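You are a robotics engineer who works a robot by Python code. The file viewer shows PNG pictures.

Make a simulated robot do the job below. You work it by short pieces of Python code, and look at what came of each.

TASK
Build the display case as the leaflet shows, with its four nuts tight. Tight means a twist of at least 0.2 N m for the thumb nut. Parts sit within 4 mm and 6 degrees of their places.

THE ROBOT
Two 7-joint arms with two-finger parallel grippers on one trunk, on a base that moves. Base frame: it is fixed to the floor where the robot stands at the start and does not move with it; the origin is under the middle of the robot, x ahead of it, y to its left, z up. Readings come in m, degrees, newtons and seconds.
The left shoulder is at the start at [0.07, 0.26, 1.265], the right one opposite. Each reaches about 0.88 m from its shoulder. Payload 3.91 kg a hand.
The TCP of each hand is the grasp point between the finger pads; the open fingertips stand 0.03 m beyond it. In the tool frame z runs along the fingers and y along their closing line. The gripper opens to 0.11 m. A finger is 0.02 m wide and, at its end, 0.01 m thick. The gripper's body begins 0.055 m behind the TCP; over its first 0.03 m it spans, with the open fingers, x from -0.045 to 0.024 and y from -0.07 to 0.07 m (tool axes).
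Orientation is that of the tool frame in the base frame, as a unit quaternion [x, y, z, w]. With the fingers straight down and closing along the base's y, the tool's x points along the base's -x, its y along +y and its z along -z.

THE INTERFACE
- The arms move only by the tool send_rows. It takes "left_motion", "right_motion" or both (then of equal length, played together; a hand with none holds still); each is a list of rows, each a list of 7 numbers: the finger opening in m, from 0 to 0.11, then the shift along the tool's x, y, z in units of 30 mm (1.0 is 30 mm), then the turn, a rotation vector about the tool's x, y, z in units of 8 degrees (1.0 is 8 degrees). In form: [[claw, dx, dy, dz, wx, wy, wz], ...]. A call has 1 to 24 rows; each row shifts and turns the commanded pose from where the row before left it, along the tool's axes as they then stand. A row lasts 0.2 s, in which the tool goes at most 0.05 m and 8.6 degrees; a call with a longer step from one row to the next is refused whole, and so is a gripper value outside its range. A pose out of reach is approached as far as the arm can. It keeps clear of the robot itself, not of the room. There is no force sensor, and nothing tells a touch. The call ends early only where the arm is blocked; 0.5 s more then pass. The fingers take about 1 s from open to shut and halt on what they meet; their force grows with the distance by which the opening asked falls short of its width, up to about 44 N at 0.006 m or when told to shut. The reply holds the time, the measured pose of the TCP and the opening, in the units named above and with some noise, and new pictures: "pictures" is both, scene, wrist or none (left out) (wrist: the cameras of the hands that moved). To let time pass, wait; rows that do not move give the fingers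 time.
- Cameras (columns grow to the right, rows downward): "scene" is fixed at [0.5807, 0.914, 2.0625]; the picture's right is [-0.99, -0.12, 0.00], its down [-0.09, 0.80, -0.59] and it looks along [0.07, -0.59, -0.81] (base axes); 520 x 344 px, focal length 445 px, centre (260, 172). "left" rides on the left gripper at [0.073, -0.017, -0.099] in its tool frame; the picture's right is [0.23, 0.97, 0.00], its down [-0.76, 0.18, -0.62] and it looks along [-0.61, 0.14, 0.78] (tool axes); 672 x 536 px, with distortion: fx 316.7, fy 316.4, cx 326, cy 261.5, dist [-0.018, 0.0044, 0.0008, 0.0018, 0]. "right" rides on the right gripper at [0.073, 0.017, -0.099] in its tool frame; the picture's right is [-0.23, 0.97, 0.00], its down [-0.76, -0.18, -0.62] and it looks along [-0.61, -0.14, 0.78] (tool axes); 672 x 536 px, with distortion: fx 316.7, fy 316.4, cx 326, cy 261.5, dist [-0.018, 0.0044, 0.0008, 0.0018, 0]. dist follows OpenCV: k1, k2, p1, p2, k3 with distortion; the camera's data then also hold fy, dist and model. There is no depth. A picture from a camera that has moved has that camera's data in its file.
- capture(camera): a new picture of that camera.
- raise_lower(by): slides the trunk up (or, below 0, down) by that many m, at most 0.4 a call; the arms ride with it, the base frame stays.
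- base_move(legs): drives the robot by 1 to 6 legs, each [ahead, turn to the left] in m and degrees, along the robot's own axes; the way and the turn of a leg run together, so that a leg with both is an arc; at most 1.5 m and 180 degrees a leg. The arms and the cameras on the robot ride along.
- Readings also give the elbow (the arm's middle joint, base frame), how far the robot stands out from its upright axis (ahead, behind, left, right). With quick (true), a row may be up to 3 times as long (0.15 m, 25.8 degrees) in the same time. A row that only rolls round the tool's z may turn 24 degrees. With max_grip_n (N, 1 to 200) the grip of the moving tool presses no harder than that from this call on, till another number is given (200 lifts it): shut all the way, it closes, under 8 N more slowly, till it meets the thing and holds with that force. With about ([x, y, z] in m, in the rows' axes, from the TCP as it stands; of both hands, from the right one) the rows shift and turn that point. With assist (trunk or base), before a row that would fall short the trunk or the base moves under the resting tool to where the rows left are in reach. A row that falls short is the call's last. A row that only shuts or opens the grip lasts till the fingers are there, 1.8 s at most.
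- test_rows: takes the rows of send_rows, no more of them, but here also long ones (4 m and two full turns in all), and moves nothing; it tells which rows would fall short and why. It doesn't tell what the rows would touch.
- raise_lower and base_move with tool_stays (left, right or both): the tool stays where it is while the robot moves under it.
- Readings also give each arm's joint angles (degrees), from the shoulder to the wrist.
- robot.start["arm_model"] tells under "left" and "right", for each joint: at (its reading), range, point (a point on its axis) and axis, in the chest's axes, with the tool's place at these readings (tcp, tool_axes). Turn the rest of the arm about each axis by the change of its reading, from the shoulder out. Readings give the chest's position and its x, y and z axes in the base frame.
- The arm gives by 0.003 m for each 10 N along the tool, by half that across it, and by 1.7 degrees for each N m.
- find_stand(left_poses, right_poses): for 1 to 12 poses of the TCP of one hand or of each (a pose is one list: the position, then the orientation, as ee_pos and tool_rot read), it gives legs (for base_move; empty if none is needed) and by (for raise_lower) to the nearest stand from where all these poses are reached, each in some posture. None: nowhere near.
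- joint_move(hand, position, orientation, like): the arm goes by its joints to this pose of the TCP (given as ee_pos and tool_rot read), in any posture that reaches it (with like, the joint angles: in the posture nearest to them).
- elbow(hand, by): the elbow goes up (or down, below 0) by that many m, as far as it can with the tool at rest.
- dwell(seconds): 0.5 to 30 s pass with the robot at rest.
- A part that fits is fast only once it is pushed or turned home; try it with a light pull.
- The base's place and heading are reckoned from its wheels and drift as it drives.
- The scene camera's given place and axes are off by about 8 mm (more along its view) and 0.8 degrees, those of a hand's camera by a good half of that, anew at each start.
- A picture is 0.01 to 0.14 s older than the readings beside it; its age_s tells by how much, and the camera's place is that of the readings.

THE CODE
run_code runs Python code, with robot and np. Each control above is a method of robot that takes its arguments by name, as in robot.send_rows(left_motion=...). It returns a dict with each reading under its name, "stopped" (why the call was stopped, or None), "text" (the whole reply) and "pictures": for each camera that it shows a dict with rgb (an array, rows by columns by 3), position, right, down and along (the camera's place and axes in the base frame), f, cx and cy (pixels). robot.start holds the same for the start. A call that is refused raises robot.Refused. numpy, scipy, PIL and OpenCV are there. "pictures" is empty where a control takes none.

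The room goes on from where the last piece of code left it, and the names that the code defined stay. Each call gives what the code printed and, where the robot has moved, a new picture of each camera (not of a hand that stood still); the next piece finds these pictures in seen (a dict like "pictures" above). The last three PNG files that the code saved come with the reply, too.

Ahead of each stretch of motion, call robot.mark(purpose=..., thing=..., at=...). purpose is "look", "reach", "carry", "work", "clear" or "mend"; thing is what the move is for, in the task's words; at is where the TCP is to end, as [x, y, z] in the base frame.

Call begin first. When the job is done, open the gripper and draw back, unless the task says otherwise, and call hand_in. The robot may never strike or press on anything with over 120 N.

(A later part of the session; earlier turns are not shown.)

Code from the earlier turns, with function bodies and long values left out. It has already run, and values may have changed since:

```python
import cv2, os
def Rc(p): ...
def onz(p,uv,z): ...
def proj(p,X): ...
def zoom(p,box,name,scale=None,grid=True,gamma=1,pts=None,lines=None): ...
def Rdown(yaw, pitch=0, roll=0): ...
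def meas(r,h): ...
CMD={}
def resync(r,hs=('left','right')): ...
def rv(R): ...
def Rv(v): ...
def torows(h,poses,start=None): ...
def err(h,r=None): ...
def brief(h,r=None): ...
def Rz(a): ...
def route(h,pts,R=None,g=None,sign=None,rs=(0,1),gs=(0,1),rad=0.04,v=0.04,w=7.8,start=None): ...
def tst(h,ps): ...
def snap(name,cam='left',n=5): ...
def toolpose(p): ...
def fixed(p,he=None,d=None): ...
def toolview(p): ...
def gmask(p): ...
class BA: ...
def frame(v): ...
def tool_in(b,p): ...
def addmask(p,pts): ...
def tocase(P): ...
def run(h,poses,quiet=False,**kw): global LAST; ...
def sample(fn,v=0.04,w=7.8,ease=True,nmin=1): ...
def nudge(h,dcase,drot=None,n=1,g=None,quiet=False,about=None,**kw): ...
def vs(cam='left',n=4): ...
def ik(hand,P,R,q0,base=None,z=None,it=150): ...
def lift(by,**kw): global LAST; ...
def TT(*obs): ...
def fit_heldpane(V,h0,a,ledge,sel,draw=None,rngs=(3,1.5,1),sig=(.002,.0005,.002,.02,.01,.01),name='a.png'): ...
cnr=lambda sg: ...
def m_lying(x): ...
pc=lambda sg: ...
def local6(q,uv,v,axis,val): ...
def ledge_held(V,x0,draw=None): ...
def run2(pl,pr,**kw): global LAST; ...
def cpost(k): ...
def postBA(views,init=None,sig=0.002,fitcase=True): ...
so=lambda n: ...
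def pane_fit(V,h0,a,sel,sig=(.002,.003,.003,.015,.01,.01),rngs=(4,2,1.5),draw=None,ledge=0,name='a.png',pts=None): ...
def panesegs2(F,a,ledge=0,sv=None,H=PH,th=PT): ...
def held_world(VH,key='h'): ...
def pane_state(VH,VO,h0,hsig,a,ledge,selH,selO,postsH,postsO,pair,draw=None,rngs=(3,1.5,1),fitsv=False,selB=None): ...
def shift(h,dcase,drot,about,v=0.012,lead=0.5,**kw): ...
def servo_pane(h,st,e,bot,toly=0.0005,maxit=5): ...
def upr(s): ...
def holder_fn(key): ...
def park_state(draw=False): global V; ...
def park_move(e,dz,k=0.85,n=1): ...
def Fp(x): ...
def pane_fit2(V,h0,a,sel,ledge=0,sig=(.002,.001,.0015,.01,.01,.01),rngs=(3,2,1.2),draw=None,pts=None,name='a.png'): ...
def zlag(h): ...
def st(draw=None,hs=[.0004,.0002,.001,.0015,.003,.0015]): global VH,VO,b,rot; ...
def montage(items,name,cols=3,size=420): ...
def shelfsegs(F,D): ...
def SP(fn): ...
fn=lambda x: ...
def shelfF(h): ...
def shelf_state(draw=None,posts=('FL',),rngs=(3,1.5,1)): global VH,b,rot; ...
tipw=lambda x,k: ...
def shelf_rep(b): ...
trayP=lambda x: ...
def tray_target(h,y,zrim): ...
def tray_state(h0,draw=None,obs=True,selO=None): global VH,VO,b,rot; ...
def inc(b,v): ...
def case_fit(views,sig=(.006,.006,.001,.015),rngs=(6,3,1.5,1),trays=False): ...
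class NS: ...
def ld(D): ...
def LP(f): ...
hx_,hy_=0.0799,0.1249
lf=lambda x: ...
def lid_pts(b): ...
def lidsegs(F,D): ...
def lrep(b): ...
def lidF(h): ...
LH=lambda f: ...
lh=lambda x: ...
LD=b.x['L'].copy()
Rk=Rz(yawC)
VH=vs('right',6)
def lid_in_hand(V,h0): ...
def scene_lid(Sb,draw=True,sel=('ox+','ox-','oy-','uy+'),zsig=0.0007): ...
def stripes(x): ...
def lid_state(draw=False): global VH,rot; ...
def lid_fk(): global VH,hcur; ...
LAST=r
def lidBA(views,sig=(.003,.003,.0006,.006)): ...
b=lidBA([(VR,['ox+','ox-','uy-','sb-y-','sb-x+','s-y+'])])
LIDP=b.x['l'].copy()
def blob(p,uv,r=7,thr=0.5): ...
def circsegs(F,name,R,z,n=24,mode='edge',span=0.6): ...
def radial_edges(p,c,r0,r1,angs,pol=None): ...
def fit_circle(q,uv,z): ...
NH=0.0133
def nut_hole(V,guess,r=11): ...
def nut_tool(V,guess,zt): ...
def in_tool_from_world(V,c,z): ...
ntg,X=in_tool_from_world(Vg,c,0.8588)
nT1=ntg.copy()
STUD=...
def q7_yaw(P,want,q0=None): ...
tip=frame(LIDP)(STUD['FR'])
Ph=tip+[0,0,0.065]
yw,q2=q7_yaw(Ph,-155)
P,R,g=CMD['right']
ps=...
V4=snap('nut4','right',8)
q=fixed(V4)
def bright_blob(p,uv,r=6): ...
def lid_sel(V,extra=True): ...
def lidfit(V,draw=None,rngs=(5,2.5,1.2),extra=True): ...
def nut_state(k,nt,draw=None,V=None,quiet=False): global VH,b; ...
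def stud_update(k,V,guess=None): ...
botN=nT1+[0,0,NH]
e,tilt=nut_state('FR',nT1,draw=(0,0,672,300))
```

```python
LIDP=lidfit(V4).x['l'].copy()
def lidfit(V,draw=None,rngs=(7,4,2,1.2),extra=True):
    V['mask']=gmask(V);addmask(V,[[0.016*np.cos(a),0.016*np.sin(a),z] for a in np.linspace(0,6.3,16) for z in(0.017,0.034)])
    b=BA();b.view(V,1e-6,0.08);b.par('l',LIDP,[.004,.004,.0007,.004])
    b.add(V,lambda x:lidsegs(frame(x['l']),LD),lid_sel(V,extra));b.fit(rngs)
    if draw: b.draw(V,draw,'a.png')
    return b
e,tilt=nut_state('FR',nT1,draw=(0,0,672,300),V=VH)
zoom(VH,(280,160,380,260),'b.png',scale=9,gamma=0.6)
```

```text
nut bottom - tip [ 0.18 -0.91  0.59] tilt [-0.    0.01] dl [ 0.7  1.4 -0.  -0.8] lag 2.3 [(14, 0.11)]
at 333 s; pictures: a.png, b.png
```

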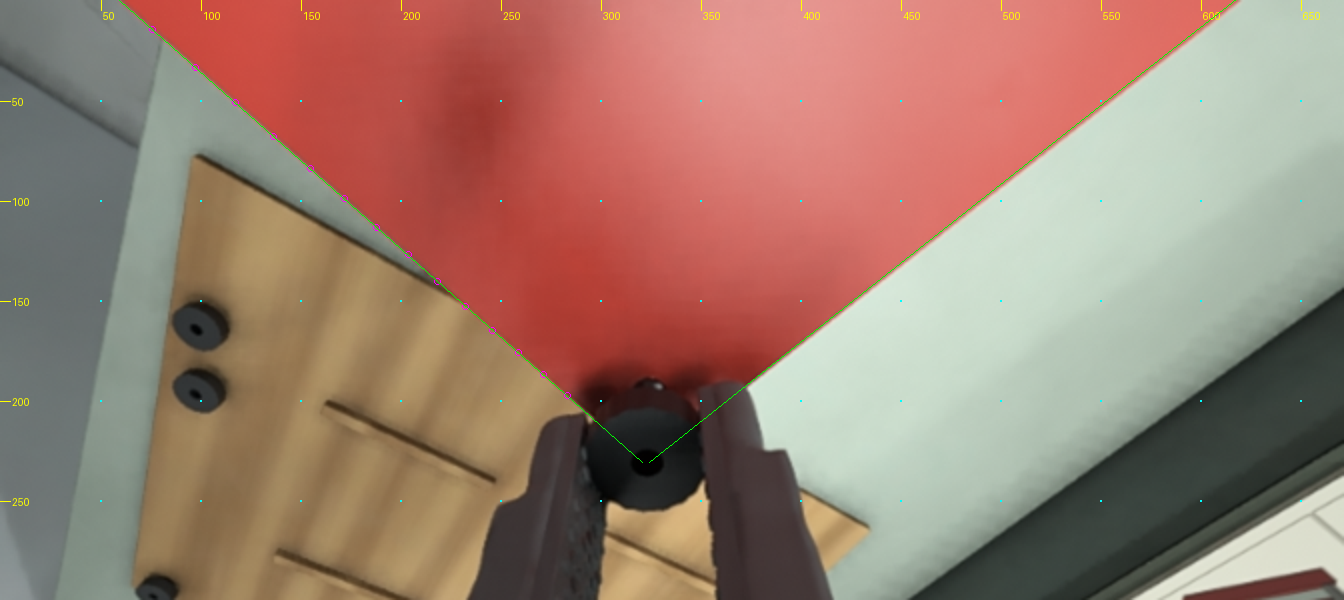

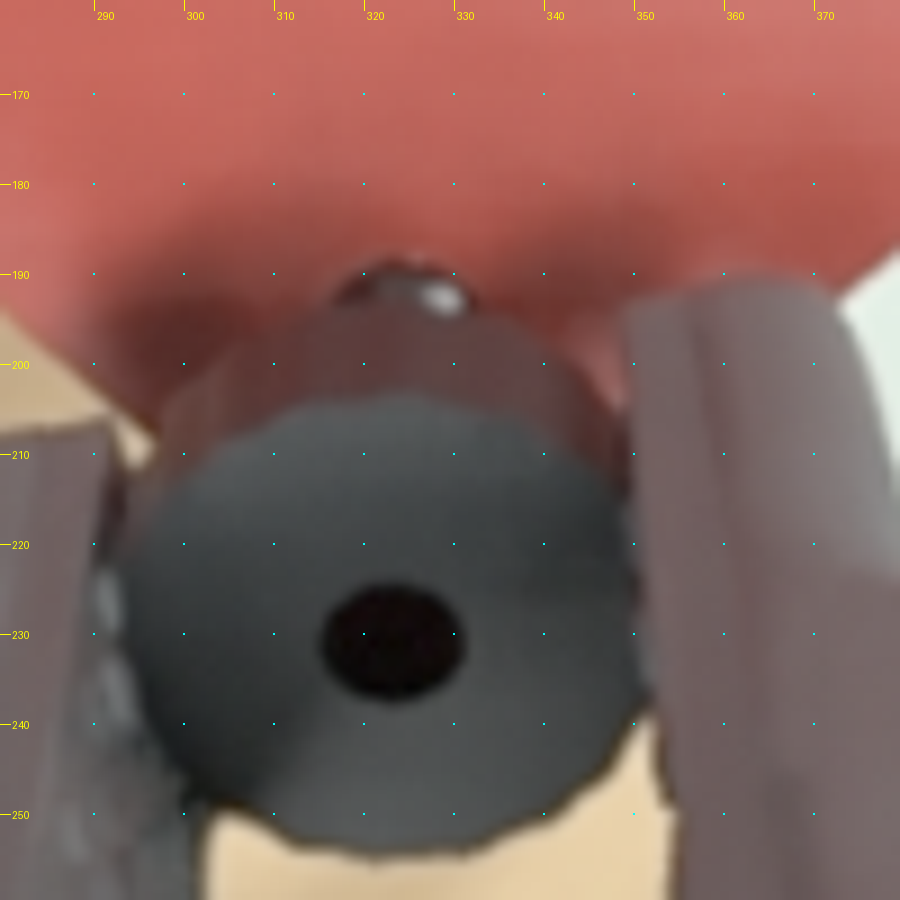

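```python
def lidsegs_cut(F,n=7):
    S=[]
    for nm,A,B,m in lidsegs(F,LD):
        if nm[0] in 'ou':
            for i in range(n): S.append((nm,A+(B-A)*i/n,A+(B-A)*(i+1)/n,m))
        else: S.append((nm,A,B,m))
    return S
def lidfit(V,draw=None,rngs=(6,3,1.5,1),extra=True):
    V['mask']=gmask(V);addmask(V,[[0.016*np.cos(a),0.016*np.sin(a),z] for a in np.linspace(0,6.3,16) for z in(0.017,0.034)])
    b=BA();b.view(V,1e-6,0.08);b.par('l',LIDP,[.004,.004,.0007,.004]);q=b.posed(V);sel=lid_sel(V,extra);keep=[]
    for i,(nm,A,B,m) in enumerate(lidsegs_cut(frame(LIDP))):
        if nm in sel and min((A-q['position'])@q['along'],(B-q['position'])@q['along'])>0.03:
            Xc=(np.array([A,B])-q['position'])@Rc(q);u=Xc[:,:2]/Xc[:,2:]
            if (np.abs(u)<[1.1,0.87]).all(1).any() and np.abs(u).max()<2: keep.append(i)
    fn=lambda x:[('e%d'%i,)+s[1:] for i,s in enumerate(lidsegs_cut(frame(x['l']))) if i in keep]
    b.add(V,fn);b.fit(rngs)
    if draw: b.draw(V,draw,'a.png')
    return b
STUD['FR'],c=stud_update('FR',V4,(327.1,185.2));LIDP=lidfit(V4).x['l'].copy()
e,tilt=nut_state('FR',nT1,draw=(0,0,672,300),V=VH)
```

```text
tip px [327.2 185.3] [6.9 7.6] stud FR [  80.94 -124.44   15.  ] was [  80.9  -124.46   15.  ]
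nut bottom - tip [-0.29 -0.83  0.58] tilt [-0.02  0.  ] dl [ 1.2  1.2 -0.  -1.8] lag 2.3 [(132, 0.09)]
at 333 s; pictures: a.png
```

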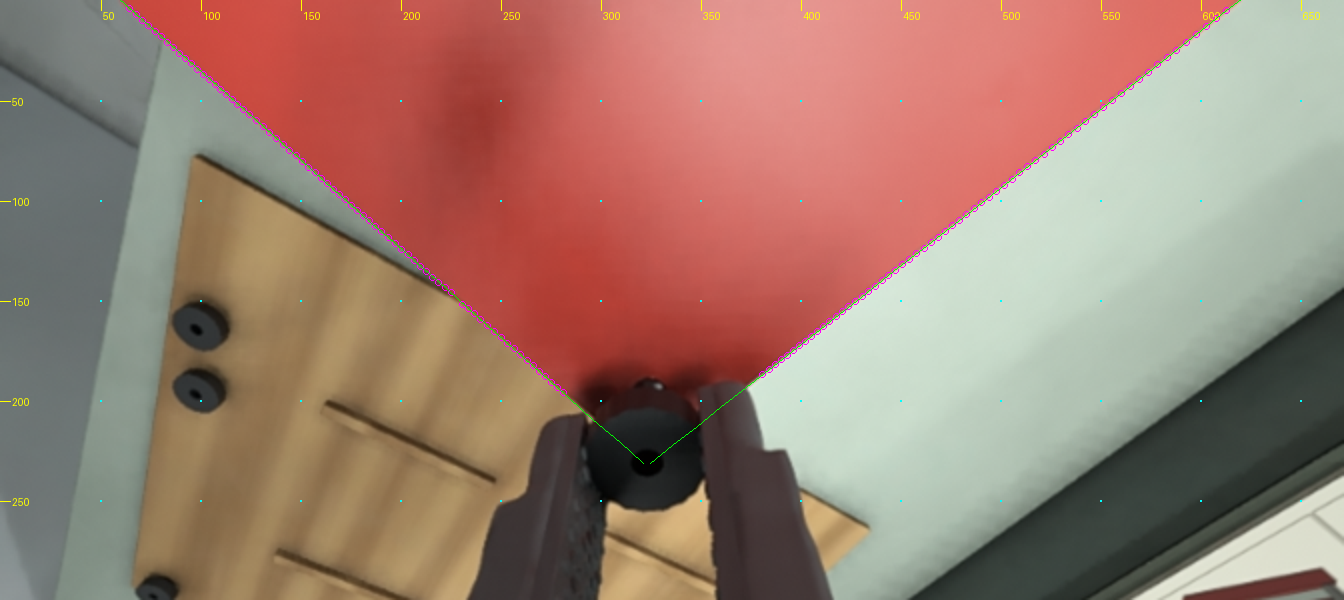

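```python
import inspect
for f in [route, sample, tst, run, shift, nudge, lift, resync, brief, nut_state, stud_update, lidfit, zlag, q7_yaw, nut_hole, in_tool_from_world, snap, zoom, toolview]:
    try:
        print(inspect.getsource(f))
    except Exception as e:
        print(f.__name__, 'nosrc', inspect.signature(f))
```

```text
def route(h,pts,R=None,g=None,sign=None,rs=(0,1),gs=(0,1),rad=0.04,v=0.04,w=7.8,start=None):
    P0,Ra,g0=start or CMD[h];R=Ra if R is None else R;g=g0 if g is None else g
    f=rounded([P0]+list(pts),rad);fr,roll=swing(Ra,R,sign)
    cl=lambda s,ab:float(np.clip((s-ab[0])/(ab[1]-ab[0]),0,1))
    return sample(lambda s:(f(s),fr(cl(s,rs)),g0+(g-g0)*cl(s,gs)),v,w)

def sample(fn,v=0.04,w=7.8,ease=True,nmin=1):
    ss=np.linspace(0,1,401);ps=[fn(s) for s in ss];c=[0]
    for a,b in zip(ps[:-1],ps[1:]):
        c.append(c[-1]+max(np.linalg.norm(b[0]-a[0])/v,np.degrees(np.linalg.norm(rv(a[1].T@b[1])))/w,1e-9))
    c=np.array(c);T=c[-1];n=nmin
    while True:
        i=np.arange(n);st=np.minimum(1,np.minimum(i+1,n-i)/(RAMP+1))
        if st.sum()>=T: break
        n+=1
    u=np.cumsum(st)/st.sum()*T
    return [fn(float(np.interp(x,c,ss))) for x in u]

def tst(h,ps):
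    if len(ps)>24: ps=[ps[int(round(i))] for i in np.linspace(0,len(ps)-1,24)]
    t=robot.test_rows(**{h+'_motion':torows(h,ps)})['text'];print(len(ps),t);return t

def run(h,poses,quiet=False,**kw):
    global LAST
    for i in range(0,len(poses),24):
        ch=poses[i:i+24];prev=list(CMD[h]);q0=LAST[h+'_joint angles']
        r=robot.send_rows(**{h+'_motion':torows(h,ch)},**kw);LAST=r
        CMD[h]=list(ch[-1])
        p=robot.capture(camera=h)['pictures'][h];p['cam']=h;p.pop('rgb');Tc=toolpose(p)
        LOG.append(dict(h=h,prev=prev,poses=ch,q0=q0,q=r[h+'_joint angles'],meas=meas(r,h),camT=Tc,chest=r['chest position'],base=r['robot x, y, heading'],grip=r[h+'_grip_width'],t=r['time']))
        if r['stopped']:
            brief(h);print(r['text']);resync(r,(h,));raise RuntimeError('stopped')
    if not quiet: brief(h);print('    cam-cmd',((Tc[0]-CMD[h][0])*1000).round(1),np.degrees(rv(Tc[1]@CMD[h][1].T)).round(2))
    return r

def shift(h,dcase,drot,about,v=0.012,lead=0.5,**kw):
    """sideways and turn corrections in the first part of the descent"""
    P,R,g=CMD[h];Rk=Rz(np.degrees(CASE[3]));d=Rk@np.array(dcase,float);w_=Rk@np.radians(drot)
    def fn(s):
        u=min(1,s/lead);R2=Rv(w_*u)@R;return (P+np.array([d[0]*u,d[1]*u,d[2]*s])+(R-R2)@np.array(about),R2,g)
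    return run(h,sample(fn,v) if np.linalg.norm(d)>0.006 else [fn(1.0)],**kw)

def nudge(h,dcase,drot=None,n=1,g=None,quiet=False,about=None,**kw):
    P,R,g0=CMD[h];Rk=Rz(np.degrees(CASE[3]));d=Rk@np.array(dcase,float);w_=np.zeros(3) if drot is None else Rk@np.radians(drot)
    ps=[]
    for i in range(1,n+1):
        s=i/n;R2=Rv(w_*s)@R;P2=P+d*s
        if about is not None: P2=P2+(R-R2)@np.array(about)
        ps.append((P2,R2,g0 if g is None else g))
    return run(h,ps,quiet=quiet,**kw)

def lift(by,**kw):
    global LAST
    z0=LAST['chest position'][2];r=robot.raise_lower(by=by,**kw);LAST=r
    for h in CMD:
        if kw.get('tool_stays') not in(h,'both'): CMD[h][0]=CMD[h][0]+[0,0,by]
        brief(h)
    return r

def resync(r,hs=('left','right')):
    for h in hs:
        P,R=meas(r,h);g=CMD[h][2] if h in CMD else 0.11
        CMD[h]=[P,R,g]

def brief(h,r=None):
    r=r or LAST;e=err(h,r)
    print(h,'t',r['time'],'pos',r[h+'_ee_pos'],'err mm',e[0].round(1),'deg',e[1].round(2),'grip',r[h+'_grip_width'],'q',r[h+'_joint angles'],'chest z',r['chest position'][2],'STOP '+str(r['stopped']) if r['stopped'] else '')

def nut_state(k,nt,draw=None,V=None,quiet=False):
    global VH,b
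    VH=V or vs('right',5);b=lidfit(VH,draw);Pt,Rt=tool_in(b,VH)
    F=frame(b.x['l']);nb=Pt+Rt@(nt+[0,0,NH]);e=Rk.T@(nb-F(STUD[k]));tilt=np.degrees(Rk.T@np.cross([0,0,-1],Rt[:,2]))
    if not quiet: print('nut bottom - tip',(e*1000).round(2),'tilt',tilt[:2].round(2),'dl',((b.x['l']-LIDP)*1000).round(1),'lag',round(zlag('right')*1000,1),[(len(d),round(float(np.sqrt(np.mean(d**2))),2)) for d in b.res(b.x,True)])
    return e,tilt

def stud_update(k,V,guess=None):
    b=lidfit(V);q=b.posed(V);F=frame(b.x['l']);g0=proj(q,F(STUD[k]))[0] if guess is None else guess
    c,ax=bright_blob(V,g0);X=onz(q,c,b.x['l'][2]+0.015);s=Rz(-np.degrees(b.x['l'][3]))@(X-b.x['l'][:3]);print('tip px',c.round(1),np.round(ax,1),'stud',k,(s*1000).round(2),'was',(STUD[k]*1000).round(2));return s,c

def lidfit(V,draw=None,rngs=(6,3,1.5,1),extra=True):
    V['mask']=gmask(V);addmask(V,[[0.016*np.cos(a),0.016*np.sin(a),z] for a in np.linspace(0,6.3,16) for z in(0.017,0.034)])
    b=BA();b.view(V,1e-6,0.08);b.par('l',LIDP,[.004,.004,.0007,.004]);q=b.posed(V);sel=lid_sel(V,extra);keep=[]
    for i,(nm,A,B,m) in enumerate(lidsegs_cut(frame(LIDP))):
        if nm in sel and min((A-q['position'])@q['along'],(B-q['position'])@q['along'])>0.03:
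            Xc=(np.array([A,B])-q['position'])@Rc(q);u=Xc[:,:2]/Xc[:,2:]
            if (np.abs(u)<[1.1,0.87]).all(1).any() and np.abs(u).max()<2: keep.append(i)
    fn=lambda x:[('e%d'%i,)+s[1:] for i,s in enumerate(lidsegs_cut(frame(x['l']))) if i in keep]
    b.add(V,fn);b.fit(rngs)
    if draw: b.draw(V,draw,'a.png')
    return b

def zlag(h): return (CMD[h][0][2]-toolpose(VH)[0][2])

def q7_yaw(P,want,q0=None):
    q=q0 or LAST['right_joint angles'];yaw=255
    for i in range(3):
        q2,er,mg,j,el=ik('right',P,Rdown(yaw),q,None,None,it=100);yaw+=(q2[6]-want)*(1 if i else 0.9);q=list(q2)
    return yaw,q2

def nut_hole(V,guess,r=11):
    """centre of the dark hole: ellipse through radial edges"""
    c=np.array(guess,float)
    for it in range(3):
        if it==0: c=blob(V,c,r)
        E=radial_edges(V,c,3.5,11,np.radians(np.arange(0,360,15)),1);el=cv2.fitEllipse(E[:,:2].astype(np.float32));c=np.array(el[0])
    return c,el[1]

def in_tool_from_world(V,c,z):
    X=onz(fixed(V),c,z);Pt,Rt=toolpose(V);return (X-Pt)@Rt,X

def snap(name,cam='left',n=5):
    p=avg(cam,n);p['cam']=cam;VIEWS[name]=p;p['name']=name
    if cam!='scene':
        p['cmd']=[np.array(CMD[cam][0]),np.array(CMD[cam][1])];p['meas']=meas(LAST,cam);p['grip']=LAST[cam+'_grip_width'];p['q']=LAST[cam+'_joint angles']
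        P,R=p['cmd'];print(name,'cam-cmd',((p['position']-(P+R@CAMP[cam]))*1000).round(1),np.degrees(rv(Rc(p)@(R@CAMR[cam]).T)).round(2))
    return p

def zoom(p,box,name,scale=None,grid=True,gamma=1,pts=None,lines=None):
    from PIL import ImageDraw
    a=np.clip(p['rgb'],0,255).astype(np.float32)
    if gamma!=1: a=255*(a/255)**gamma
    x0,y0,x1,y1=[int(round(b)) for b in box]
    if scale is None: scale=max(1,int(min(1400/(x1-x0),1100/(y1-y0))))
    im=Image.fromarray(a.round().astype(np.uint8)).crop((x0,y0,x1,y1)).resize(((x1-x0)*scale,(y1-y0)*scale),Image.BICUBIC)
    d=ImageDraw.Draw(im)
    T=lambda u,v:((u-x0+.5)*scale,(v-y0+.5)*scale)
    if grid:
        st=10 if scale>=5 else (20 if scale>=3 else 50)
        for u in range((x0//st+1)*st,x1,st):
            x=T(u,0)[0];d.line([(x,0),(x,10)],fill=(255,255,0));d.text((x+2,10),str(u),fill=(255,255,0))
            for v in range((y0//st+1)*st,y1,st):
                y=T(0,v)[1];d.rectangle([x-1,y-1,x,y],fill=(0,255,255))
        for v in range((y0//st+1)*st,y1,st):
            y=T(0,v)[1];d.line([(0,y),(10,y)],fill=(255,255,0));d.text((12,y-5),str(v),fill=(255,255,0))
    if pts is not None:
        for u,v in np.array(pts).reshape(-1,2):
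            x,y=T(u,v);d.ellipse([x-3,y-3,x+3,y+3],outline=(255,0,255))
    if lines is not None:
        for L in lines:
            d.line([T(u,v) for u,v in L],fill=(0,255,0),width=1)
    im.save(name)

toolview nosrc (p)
at 333 s; pictures: none, as the robot has not moved
```

```python
e,t=nut_state('FR',nT1)
zoom(VH,(0,0,672,536),'a.png',scale=2,grid=False)
zoom(VH,(240,200,420,380),'b.png',scale=6)
S=vs('scene',5);zoom(S,(120,60,440,344),'c.png',scale=4,grid=False)
brief('right');print(CMD['right'])
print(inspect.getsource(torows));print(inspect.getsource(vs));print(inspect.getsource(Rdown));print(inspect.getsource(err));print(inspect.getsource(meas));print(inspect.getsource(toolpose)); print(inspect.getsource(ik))
```

```text
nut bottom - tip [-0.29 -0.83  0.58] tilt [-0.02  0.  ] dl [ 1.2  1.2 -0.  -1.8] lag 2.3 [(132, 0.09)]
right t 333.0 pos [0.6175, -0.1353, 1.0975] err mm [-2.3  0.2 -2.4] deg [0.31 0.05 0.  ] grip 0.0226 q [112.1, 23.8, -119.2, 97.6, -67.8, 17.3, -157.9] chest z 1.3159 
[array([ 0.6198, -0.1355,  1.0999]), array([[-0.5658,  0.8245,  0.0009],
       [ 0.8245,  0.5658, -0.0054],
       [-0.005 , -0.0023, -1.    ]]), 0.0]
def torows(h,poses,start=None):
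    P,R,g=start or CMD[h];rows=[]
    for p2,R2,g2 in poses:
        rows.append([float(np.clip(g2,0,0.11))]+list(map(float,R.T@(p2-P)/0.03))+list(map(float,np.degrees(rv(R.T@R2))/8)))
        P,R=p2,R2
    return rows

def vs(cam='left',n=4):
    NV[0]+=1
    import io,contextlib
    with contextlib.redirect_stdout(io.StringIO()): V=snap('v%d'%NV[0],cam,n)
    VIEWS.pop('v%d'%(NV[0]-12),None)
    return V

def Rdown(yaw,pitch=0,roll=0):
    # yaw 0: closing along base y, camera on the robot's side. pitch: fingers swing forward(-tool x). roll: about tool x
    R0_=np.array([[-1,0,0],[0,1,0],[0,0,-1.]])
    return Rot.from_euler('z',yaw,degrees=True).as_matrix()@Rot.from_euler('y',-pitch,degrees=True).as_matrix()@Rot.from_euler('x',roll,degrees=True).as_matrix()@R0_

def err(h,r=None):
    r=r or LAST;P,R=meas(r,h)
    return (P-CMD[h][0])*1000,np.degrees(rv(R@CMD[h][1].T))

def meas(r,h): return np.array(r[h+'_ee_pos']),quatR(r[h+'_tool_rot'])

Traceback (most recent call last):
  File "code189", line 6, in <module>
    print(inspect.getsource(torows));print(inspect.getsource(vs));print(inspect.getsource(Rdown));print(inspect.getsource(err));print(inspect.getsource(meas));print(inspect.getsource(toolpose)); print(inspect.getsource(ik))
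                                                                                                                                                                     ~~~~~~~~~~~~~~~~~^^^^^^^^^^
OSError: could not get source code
at 333 s; pictures: a.png, b.png, c.png
```

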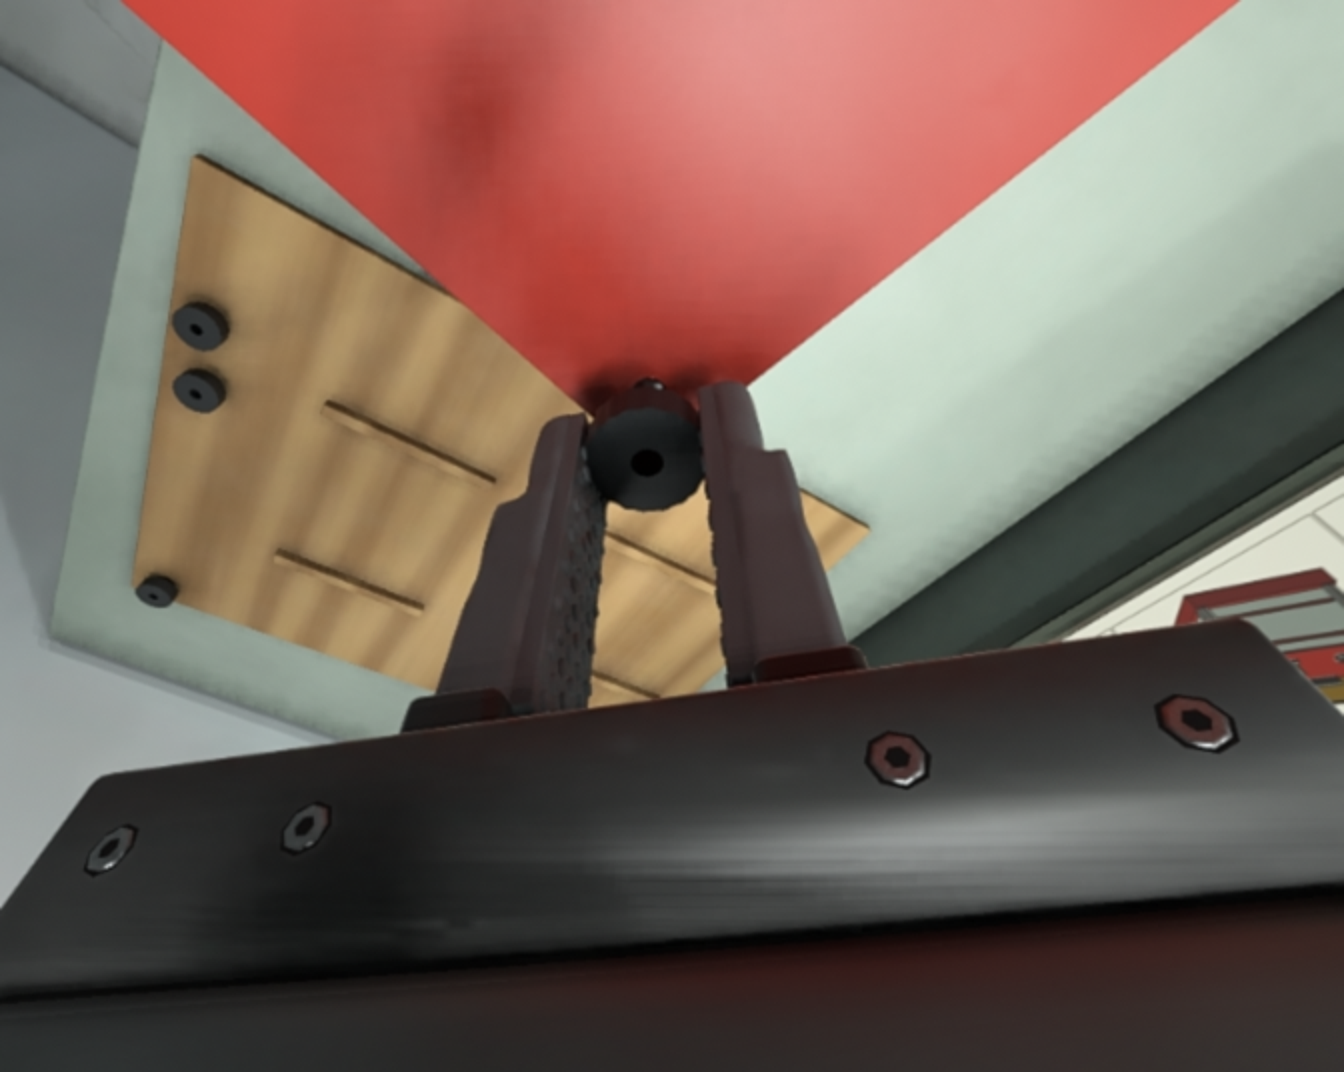

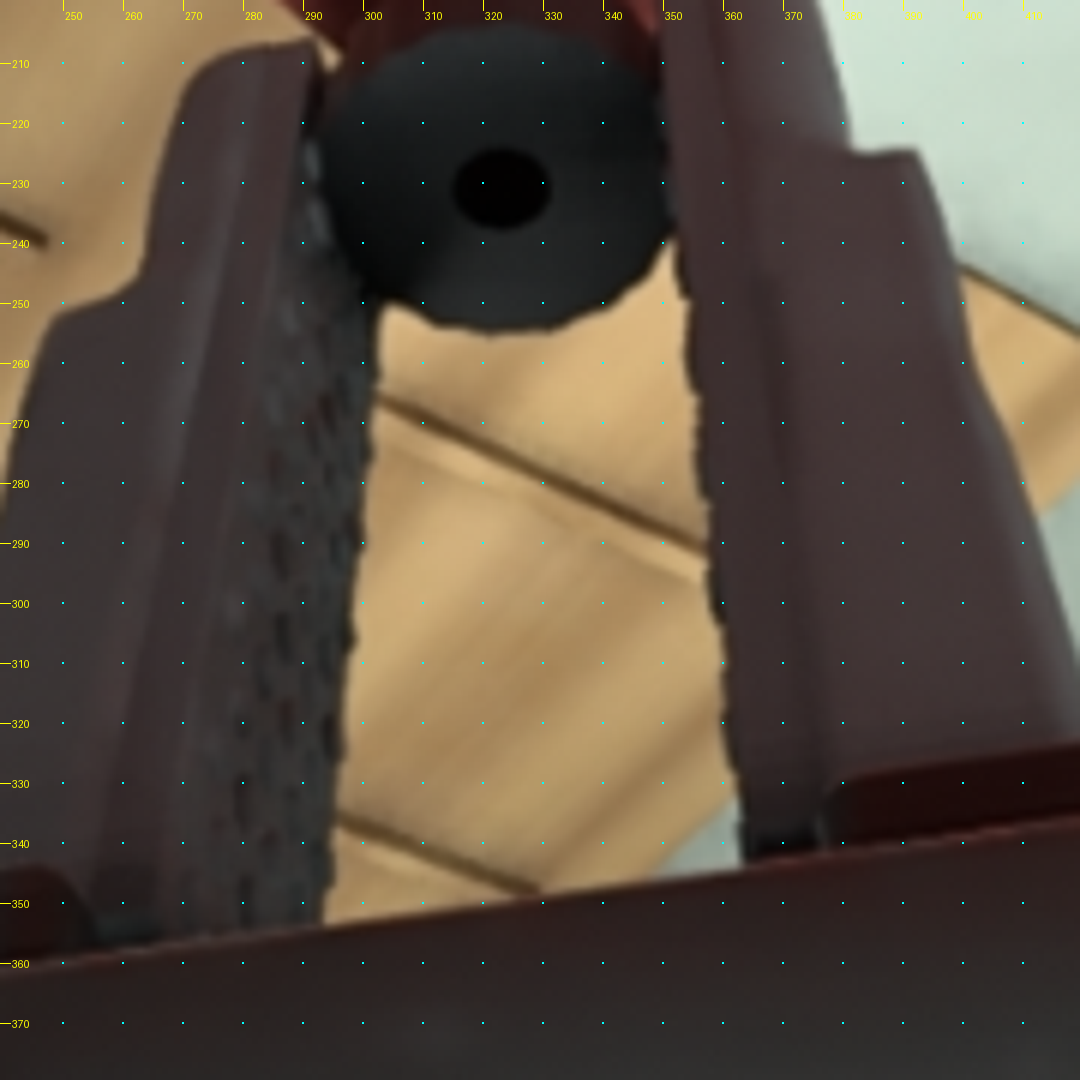

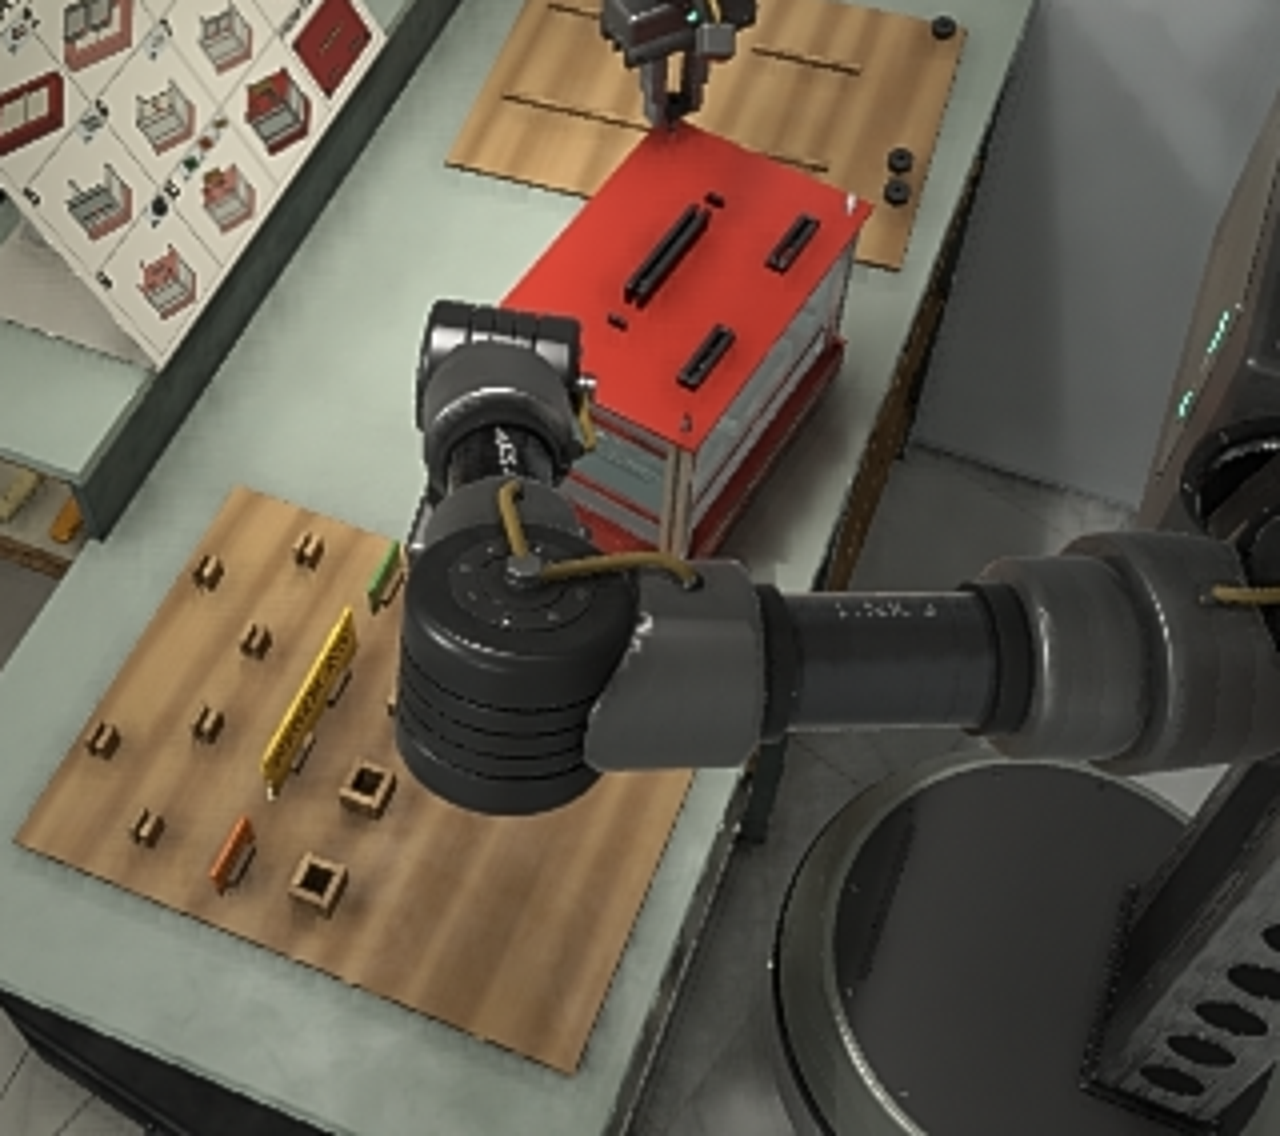

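```python
P,R,g=CMD['right']
robot.mark(purpose='carry',thing='thumb nut onto the far right stud',at=list(map(float,P+[0,0,-0.003])))
nudge('right',[0.0003,0.0008,-0.0003]);e,t=nut_state('FR',nT1)
nudge('right',[0,0,-0.0025]);e,t=nut_state('FR',nT1)
zoom(VH,(260,160,390,280),'b.png',scale=8,gamma=0.6)
```

```text
right t 333.5 pos [0.6177, -0.1359, 1.0978] err mm [-2.7 -1.  -1.8] deg [0.31 0.05 0.  ] grip 0.0226 q [112.1, 23.7, -119.1, 97.6, -67.8, 17.3, -157.8] chest z 1.3159 
    cam-cmd [-2.1 -0.7 -1. ] [ 0.26  0.03 -0.19]
nut bottom - tip [-0.78  0.39  1.14] tilt [-0.05 -0.05] dl [ 1.6 -0.4  0.  -1.2] lag 1.4 [(134, 0.08)]
right t 334.0 pos [0.6184, -0.1364, 1.0972] err mm [-2.  -1.5  0.1] deg [0.31 0.05 0.  ] grip 0.0226 q [111.8, 23.7, -119.2, 97.4, -67.7, 17.1, -158.0] chest z 1.3159 
    cam-cmd [-2.4 -1.9  0. ] [ 0.22 -0.03 -0.11]
nut bottom - tip [-0.5   0.46  0.07] tilt [-0.06 -0.11] dl [ 1.4 -1.3  0.  -0.2] lag -0.0 [(133, 0.06)]
at 334 s; pictures: scene, b.png
```

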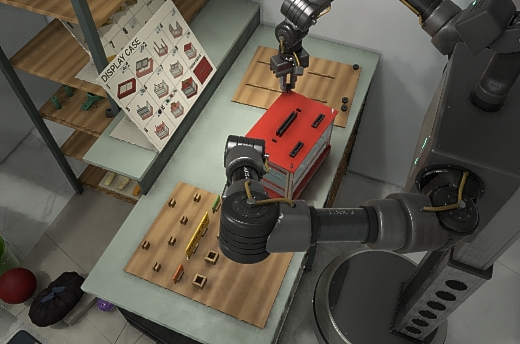

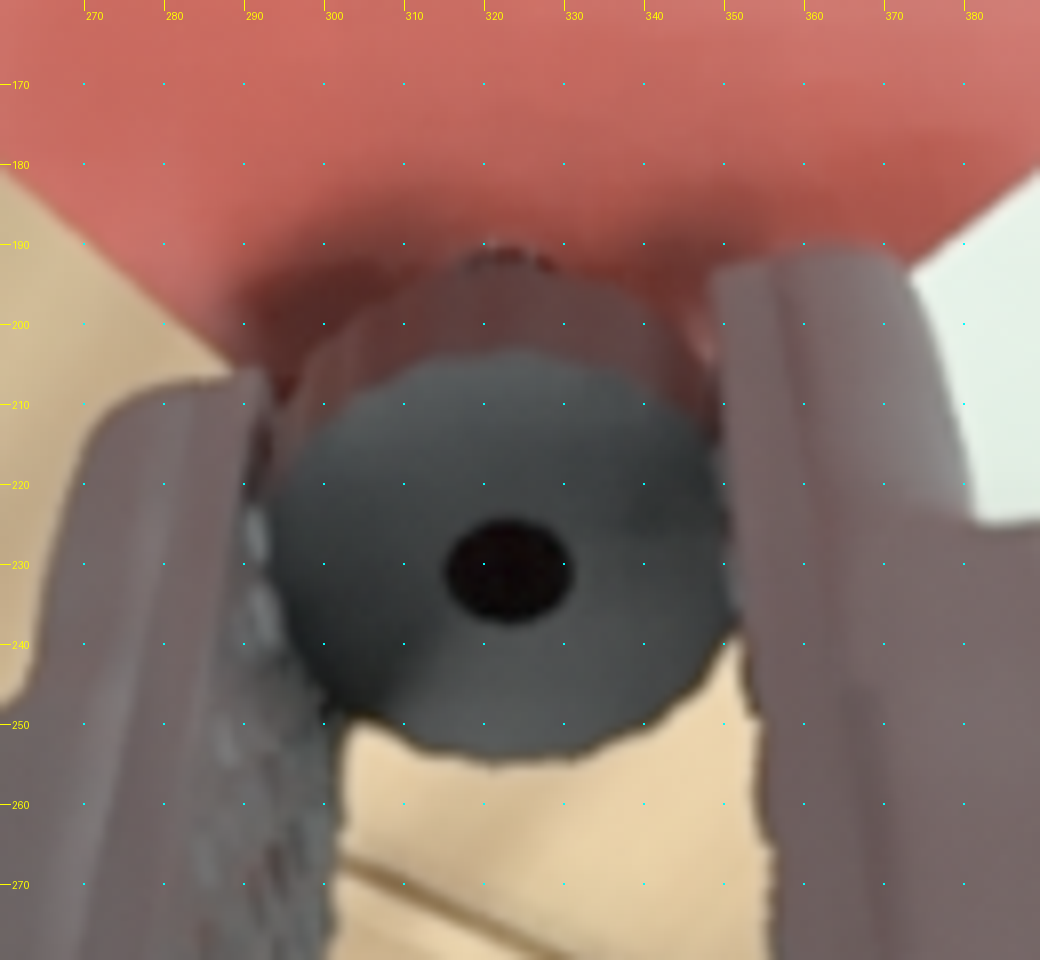

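```python
nudge('right',[0.0005,-0.0003,-0.0018]);e,t=nut_state('FR',nT1)
zoom(VH,(260,160,390,280),'b.png',scale=8,gamma=0.6)
```

```text
right t 334.6 pos [0.6198, -0.135, 1.0951] err mm [-0.9  0.4 -0.2] deg [0.31 0.05 0.  ] grip 0.0226 q [111.7, 23.5, -119.3, 97.0, -67.6, 17.1, -158.2] chest z 1.316 
    cam-cmd [-2.  -1.1  0.6] [ 0.29  0.08 -0.19]
nut bottom - tip [ 0.9   0.57 -1.58] tilt [-0.04  0.  ] dl [ 1.1  0.1  0.  -0.5] lag -0.2 [(133, 0.09)]
at 335 s; pictures: scene, b.png
```

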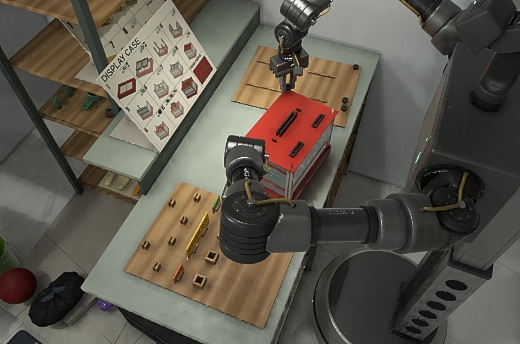

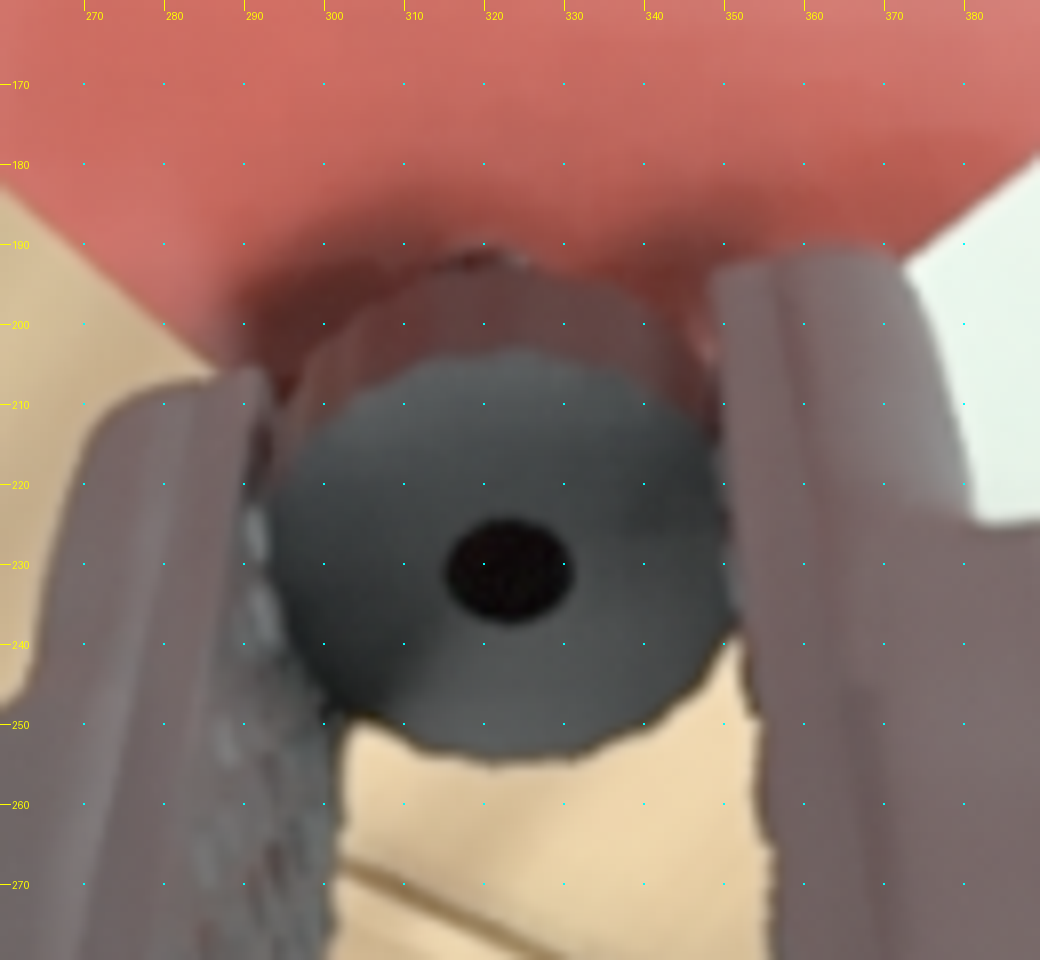

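```python
nudge('right',[-0.0004,-0.0003,-0.003]);e,t=nut_state('FR',nT1)
zoom(VH,(260,160,390,280),'b.png',scale=8,gamma=0.6)
```

```text
right t 335.1 pos [0.6184, -0.1355, 1.095] err mm [-1.8 -0.   2.7] deg [ 0.31 -0.2   0.  ] grip 0.0226 q [111.6, 23.7, -119.3, 97.2, -67.5, 16.9, -158.1] chest z 1.3175 
    cam-cmd [-3.  -1.9  3.7] [ 0.2  -0.25 -0.1 ]
nut bottom - tip [ 0.25  0.17 -1.55] tilt [ 0.02 -0.33] dl [ 0.5 -0.5  0.  -0.1] lag -3.2 [(134, 0.08)]
at 335 s; pictures: scene, b.png
```

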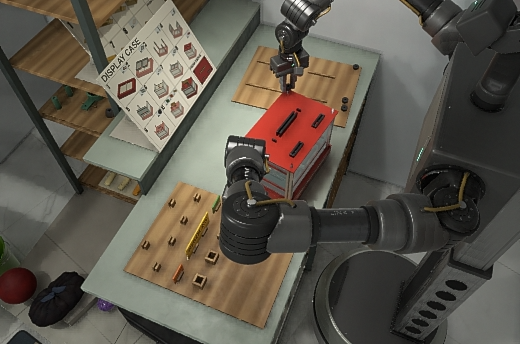

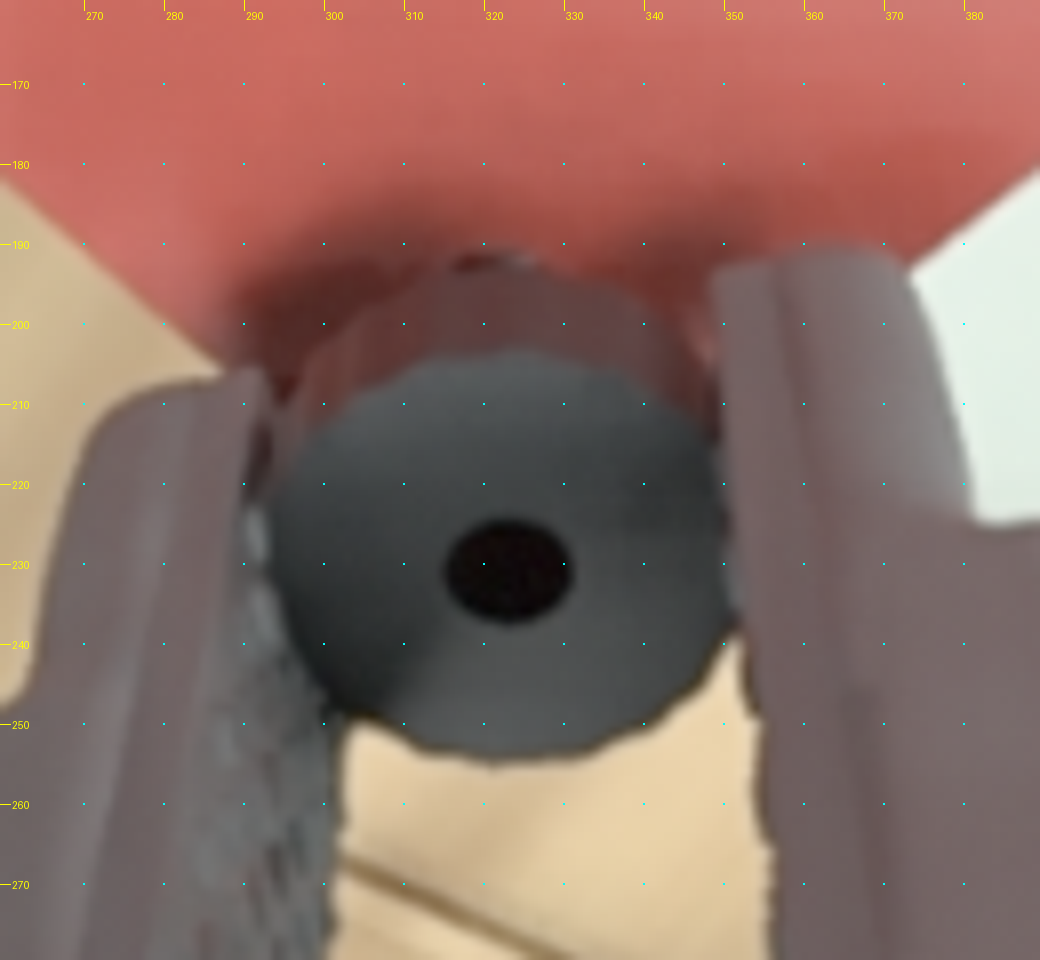

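```python
def rollposes(h,deg,step=20,dz=0,g=None,ramp=2,start=None):
    P,R,g0=start or CMD[h];g=g0 if g is None else g;n=1
    while True:
        i=np.arange(n);st=np.minimum(1,np.minimum(i+1,n-i)/(ramp+1))
        if st.sum()*step>=abs(deg): break
        n+=1
    u=np.cumsum(st)/st.sum()
    return [(P+R[:,2]*dz*s,R@Rv(np.radians([0,0,deg*s])),g) for s in u]
def ninfo(k,nt):
    global VH
    VH=vs('right',5);Pt,Rt=toolpose(VH);nb=Pt+Rt@(nt+[0,0,NH]);e=Rk.T@(nb-frame(LIDP)(STUD[k]))
    d=np.degrees(rv(Rt@CMD['right'][1].T))
    print('by readings: nut bottom - tip',(e*1000).round(2),'lag',round(zlag('right')*1000,1),'rot err',d.round(2),'meas',err('right')[1].round(2),'q7',LAST['right_joint angles'][6],'grip',LAST['right_grip_width'])
    return e
ninfo('FR',nT1)
robot.mark(purpose='work',thing='screw the thumb nut down',at=list(map(float,CMD['right'][0])))
ps=rollposes('right',160,step=16);print(len(ps))
run('right',ps);ninfo('FR',nT1)
zoom(VH,(0,0,672,536),'a.png',scale=2,grid=False);zoom(VH,(260,160,390,280),'b.png',scale=8,gamma=0.6)
```

```text
by readings: nut bottom - tip [ 0.95 -0.07 -1.54] lag -3.2 rot err [ 0.2  -0.25 -0.1 ] meas [ 0.31 -0.2   0.  ] q7 -158.1 grip 0.0226
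12
right t 337.9 pos [0.6185, -0.1353, 1.0949] err mm [-1.7  0.2  2.6] deg [ 0.28 -0.06 -0.1 ] grip 0.022 q [110.1, 24.4, -116.1, 96.7, -70.4, 16.0, 0.8] chest z 1.3158 
    cam-cmd [-2.3 -0.5  2.9] [ 0.31 -0.05  0.05]
by readings: nut bottom - tip [ 1.08  2.18 -2.02] lag -2.7 rot err [ 0.31 -0.05  0.05] meas [ 0.28 -0.06 -0.1 ] q7 0.8 grip 0.022
at 338 s; pictures: scene, right, a.png, b.png
```

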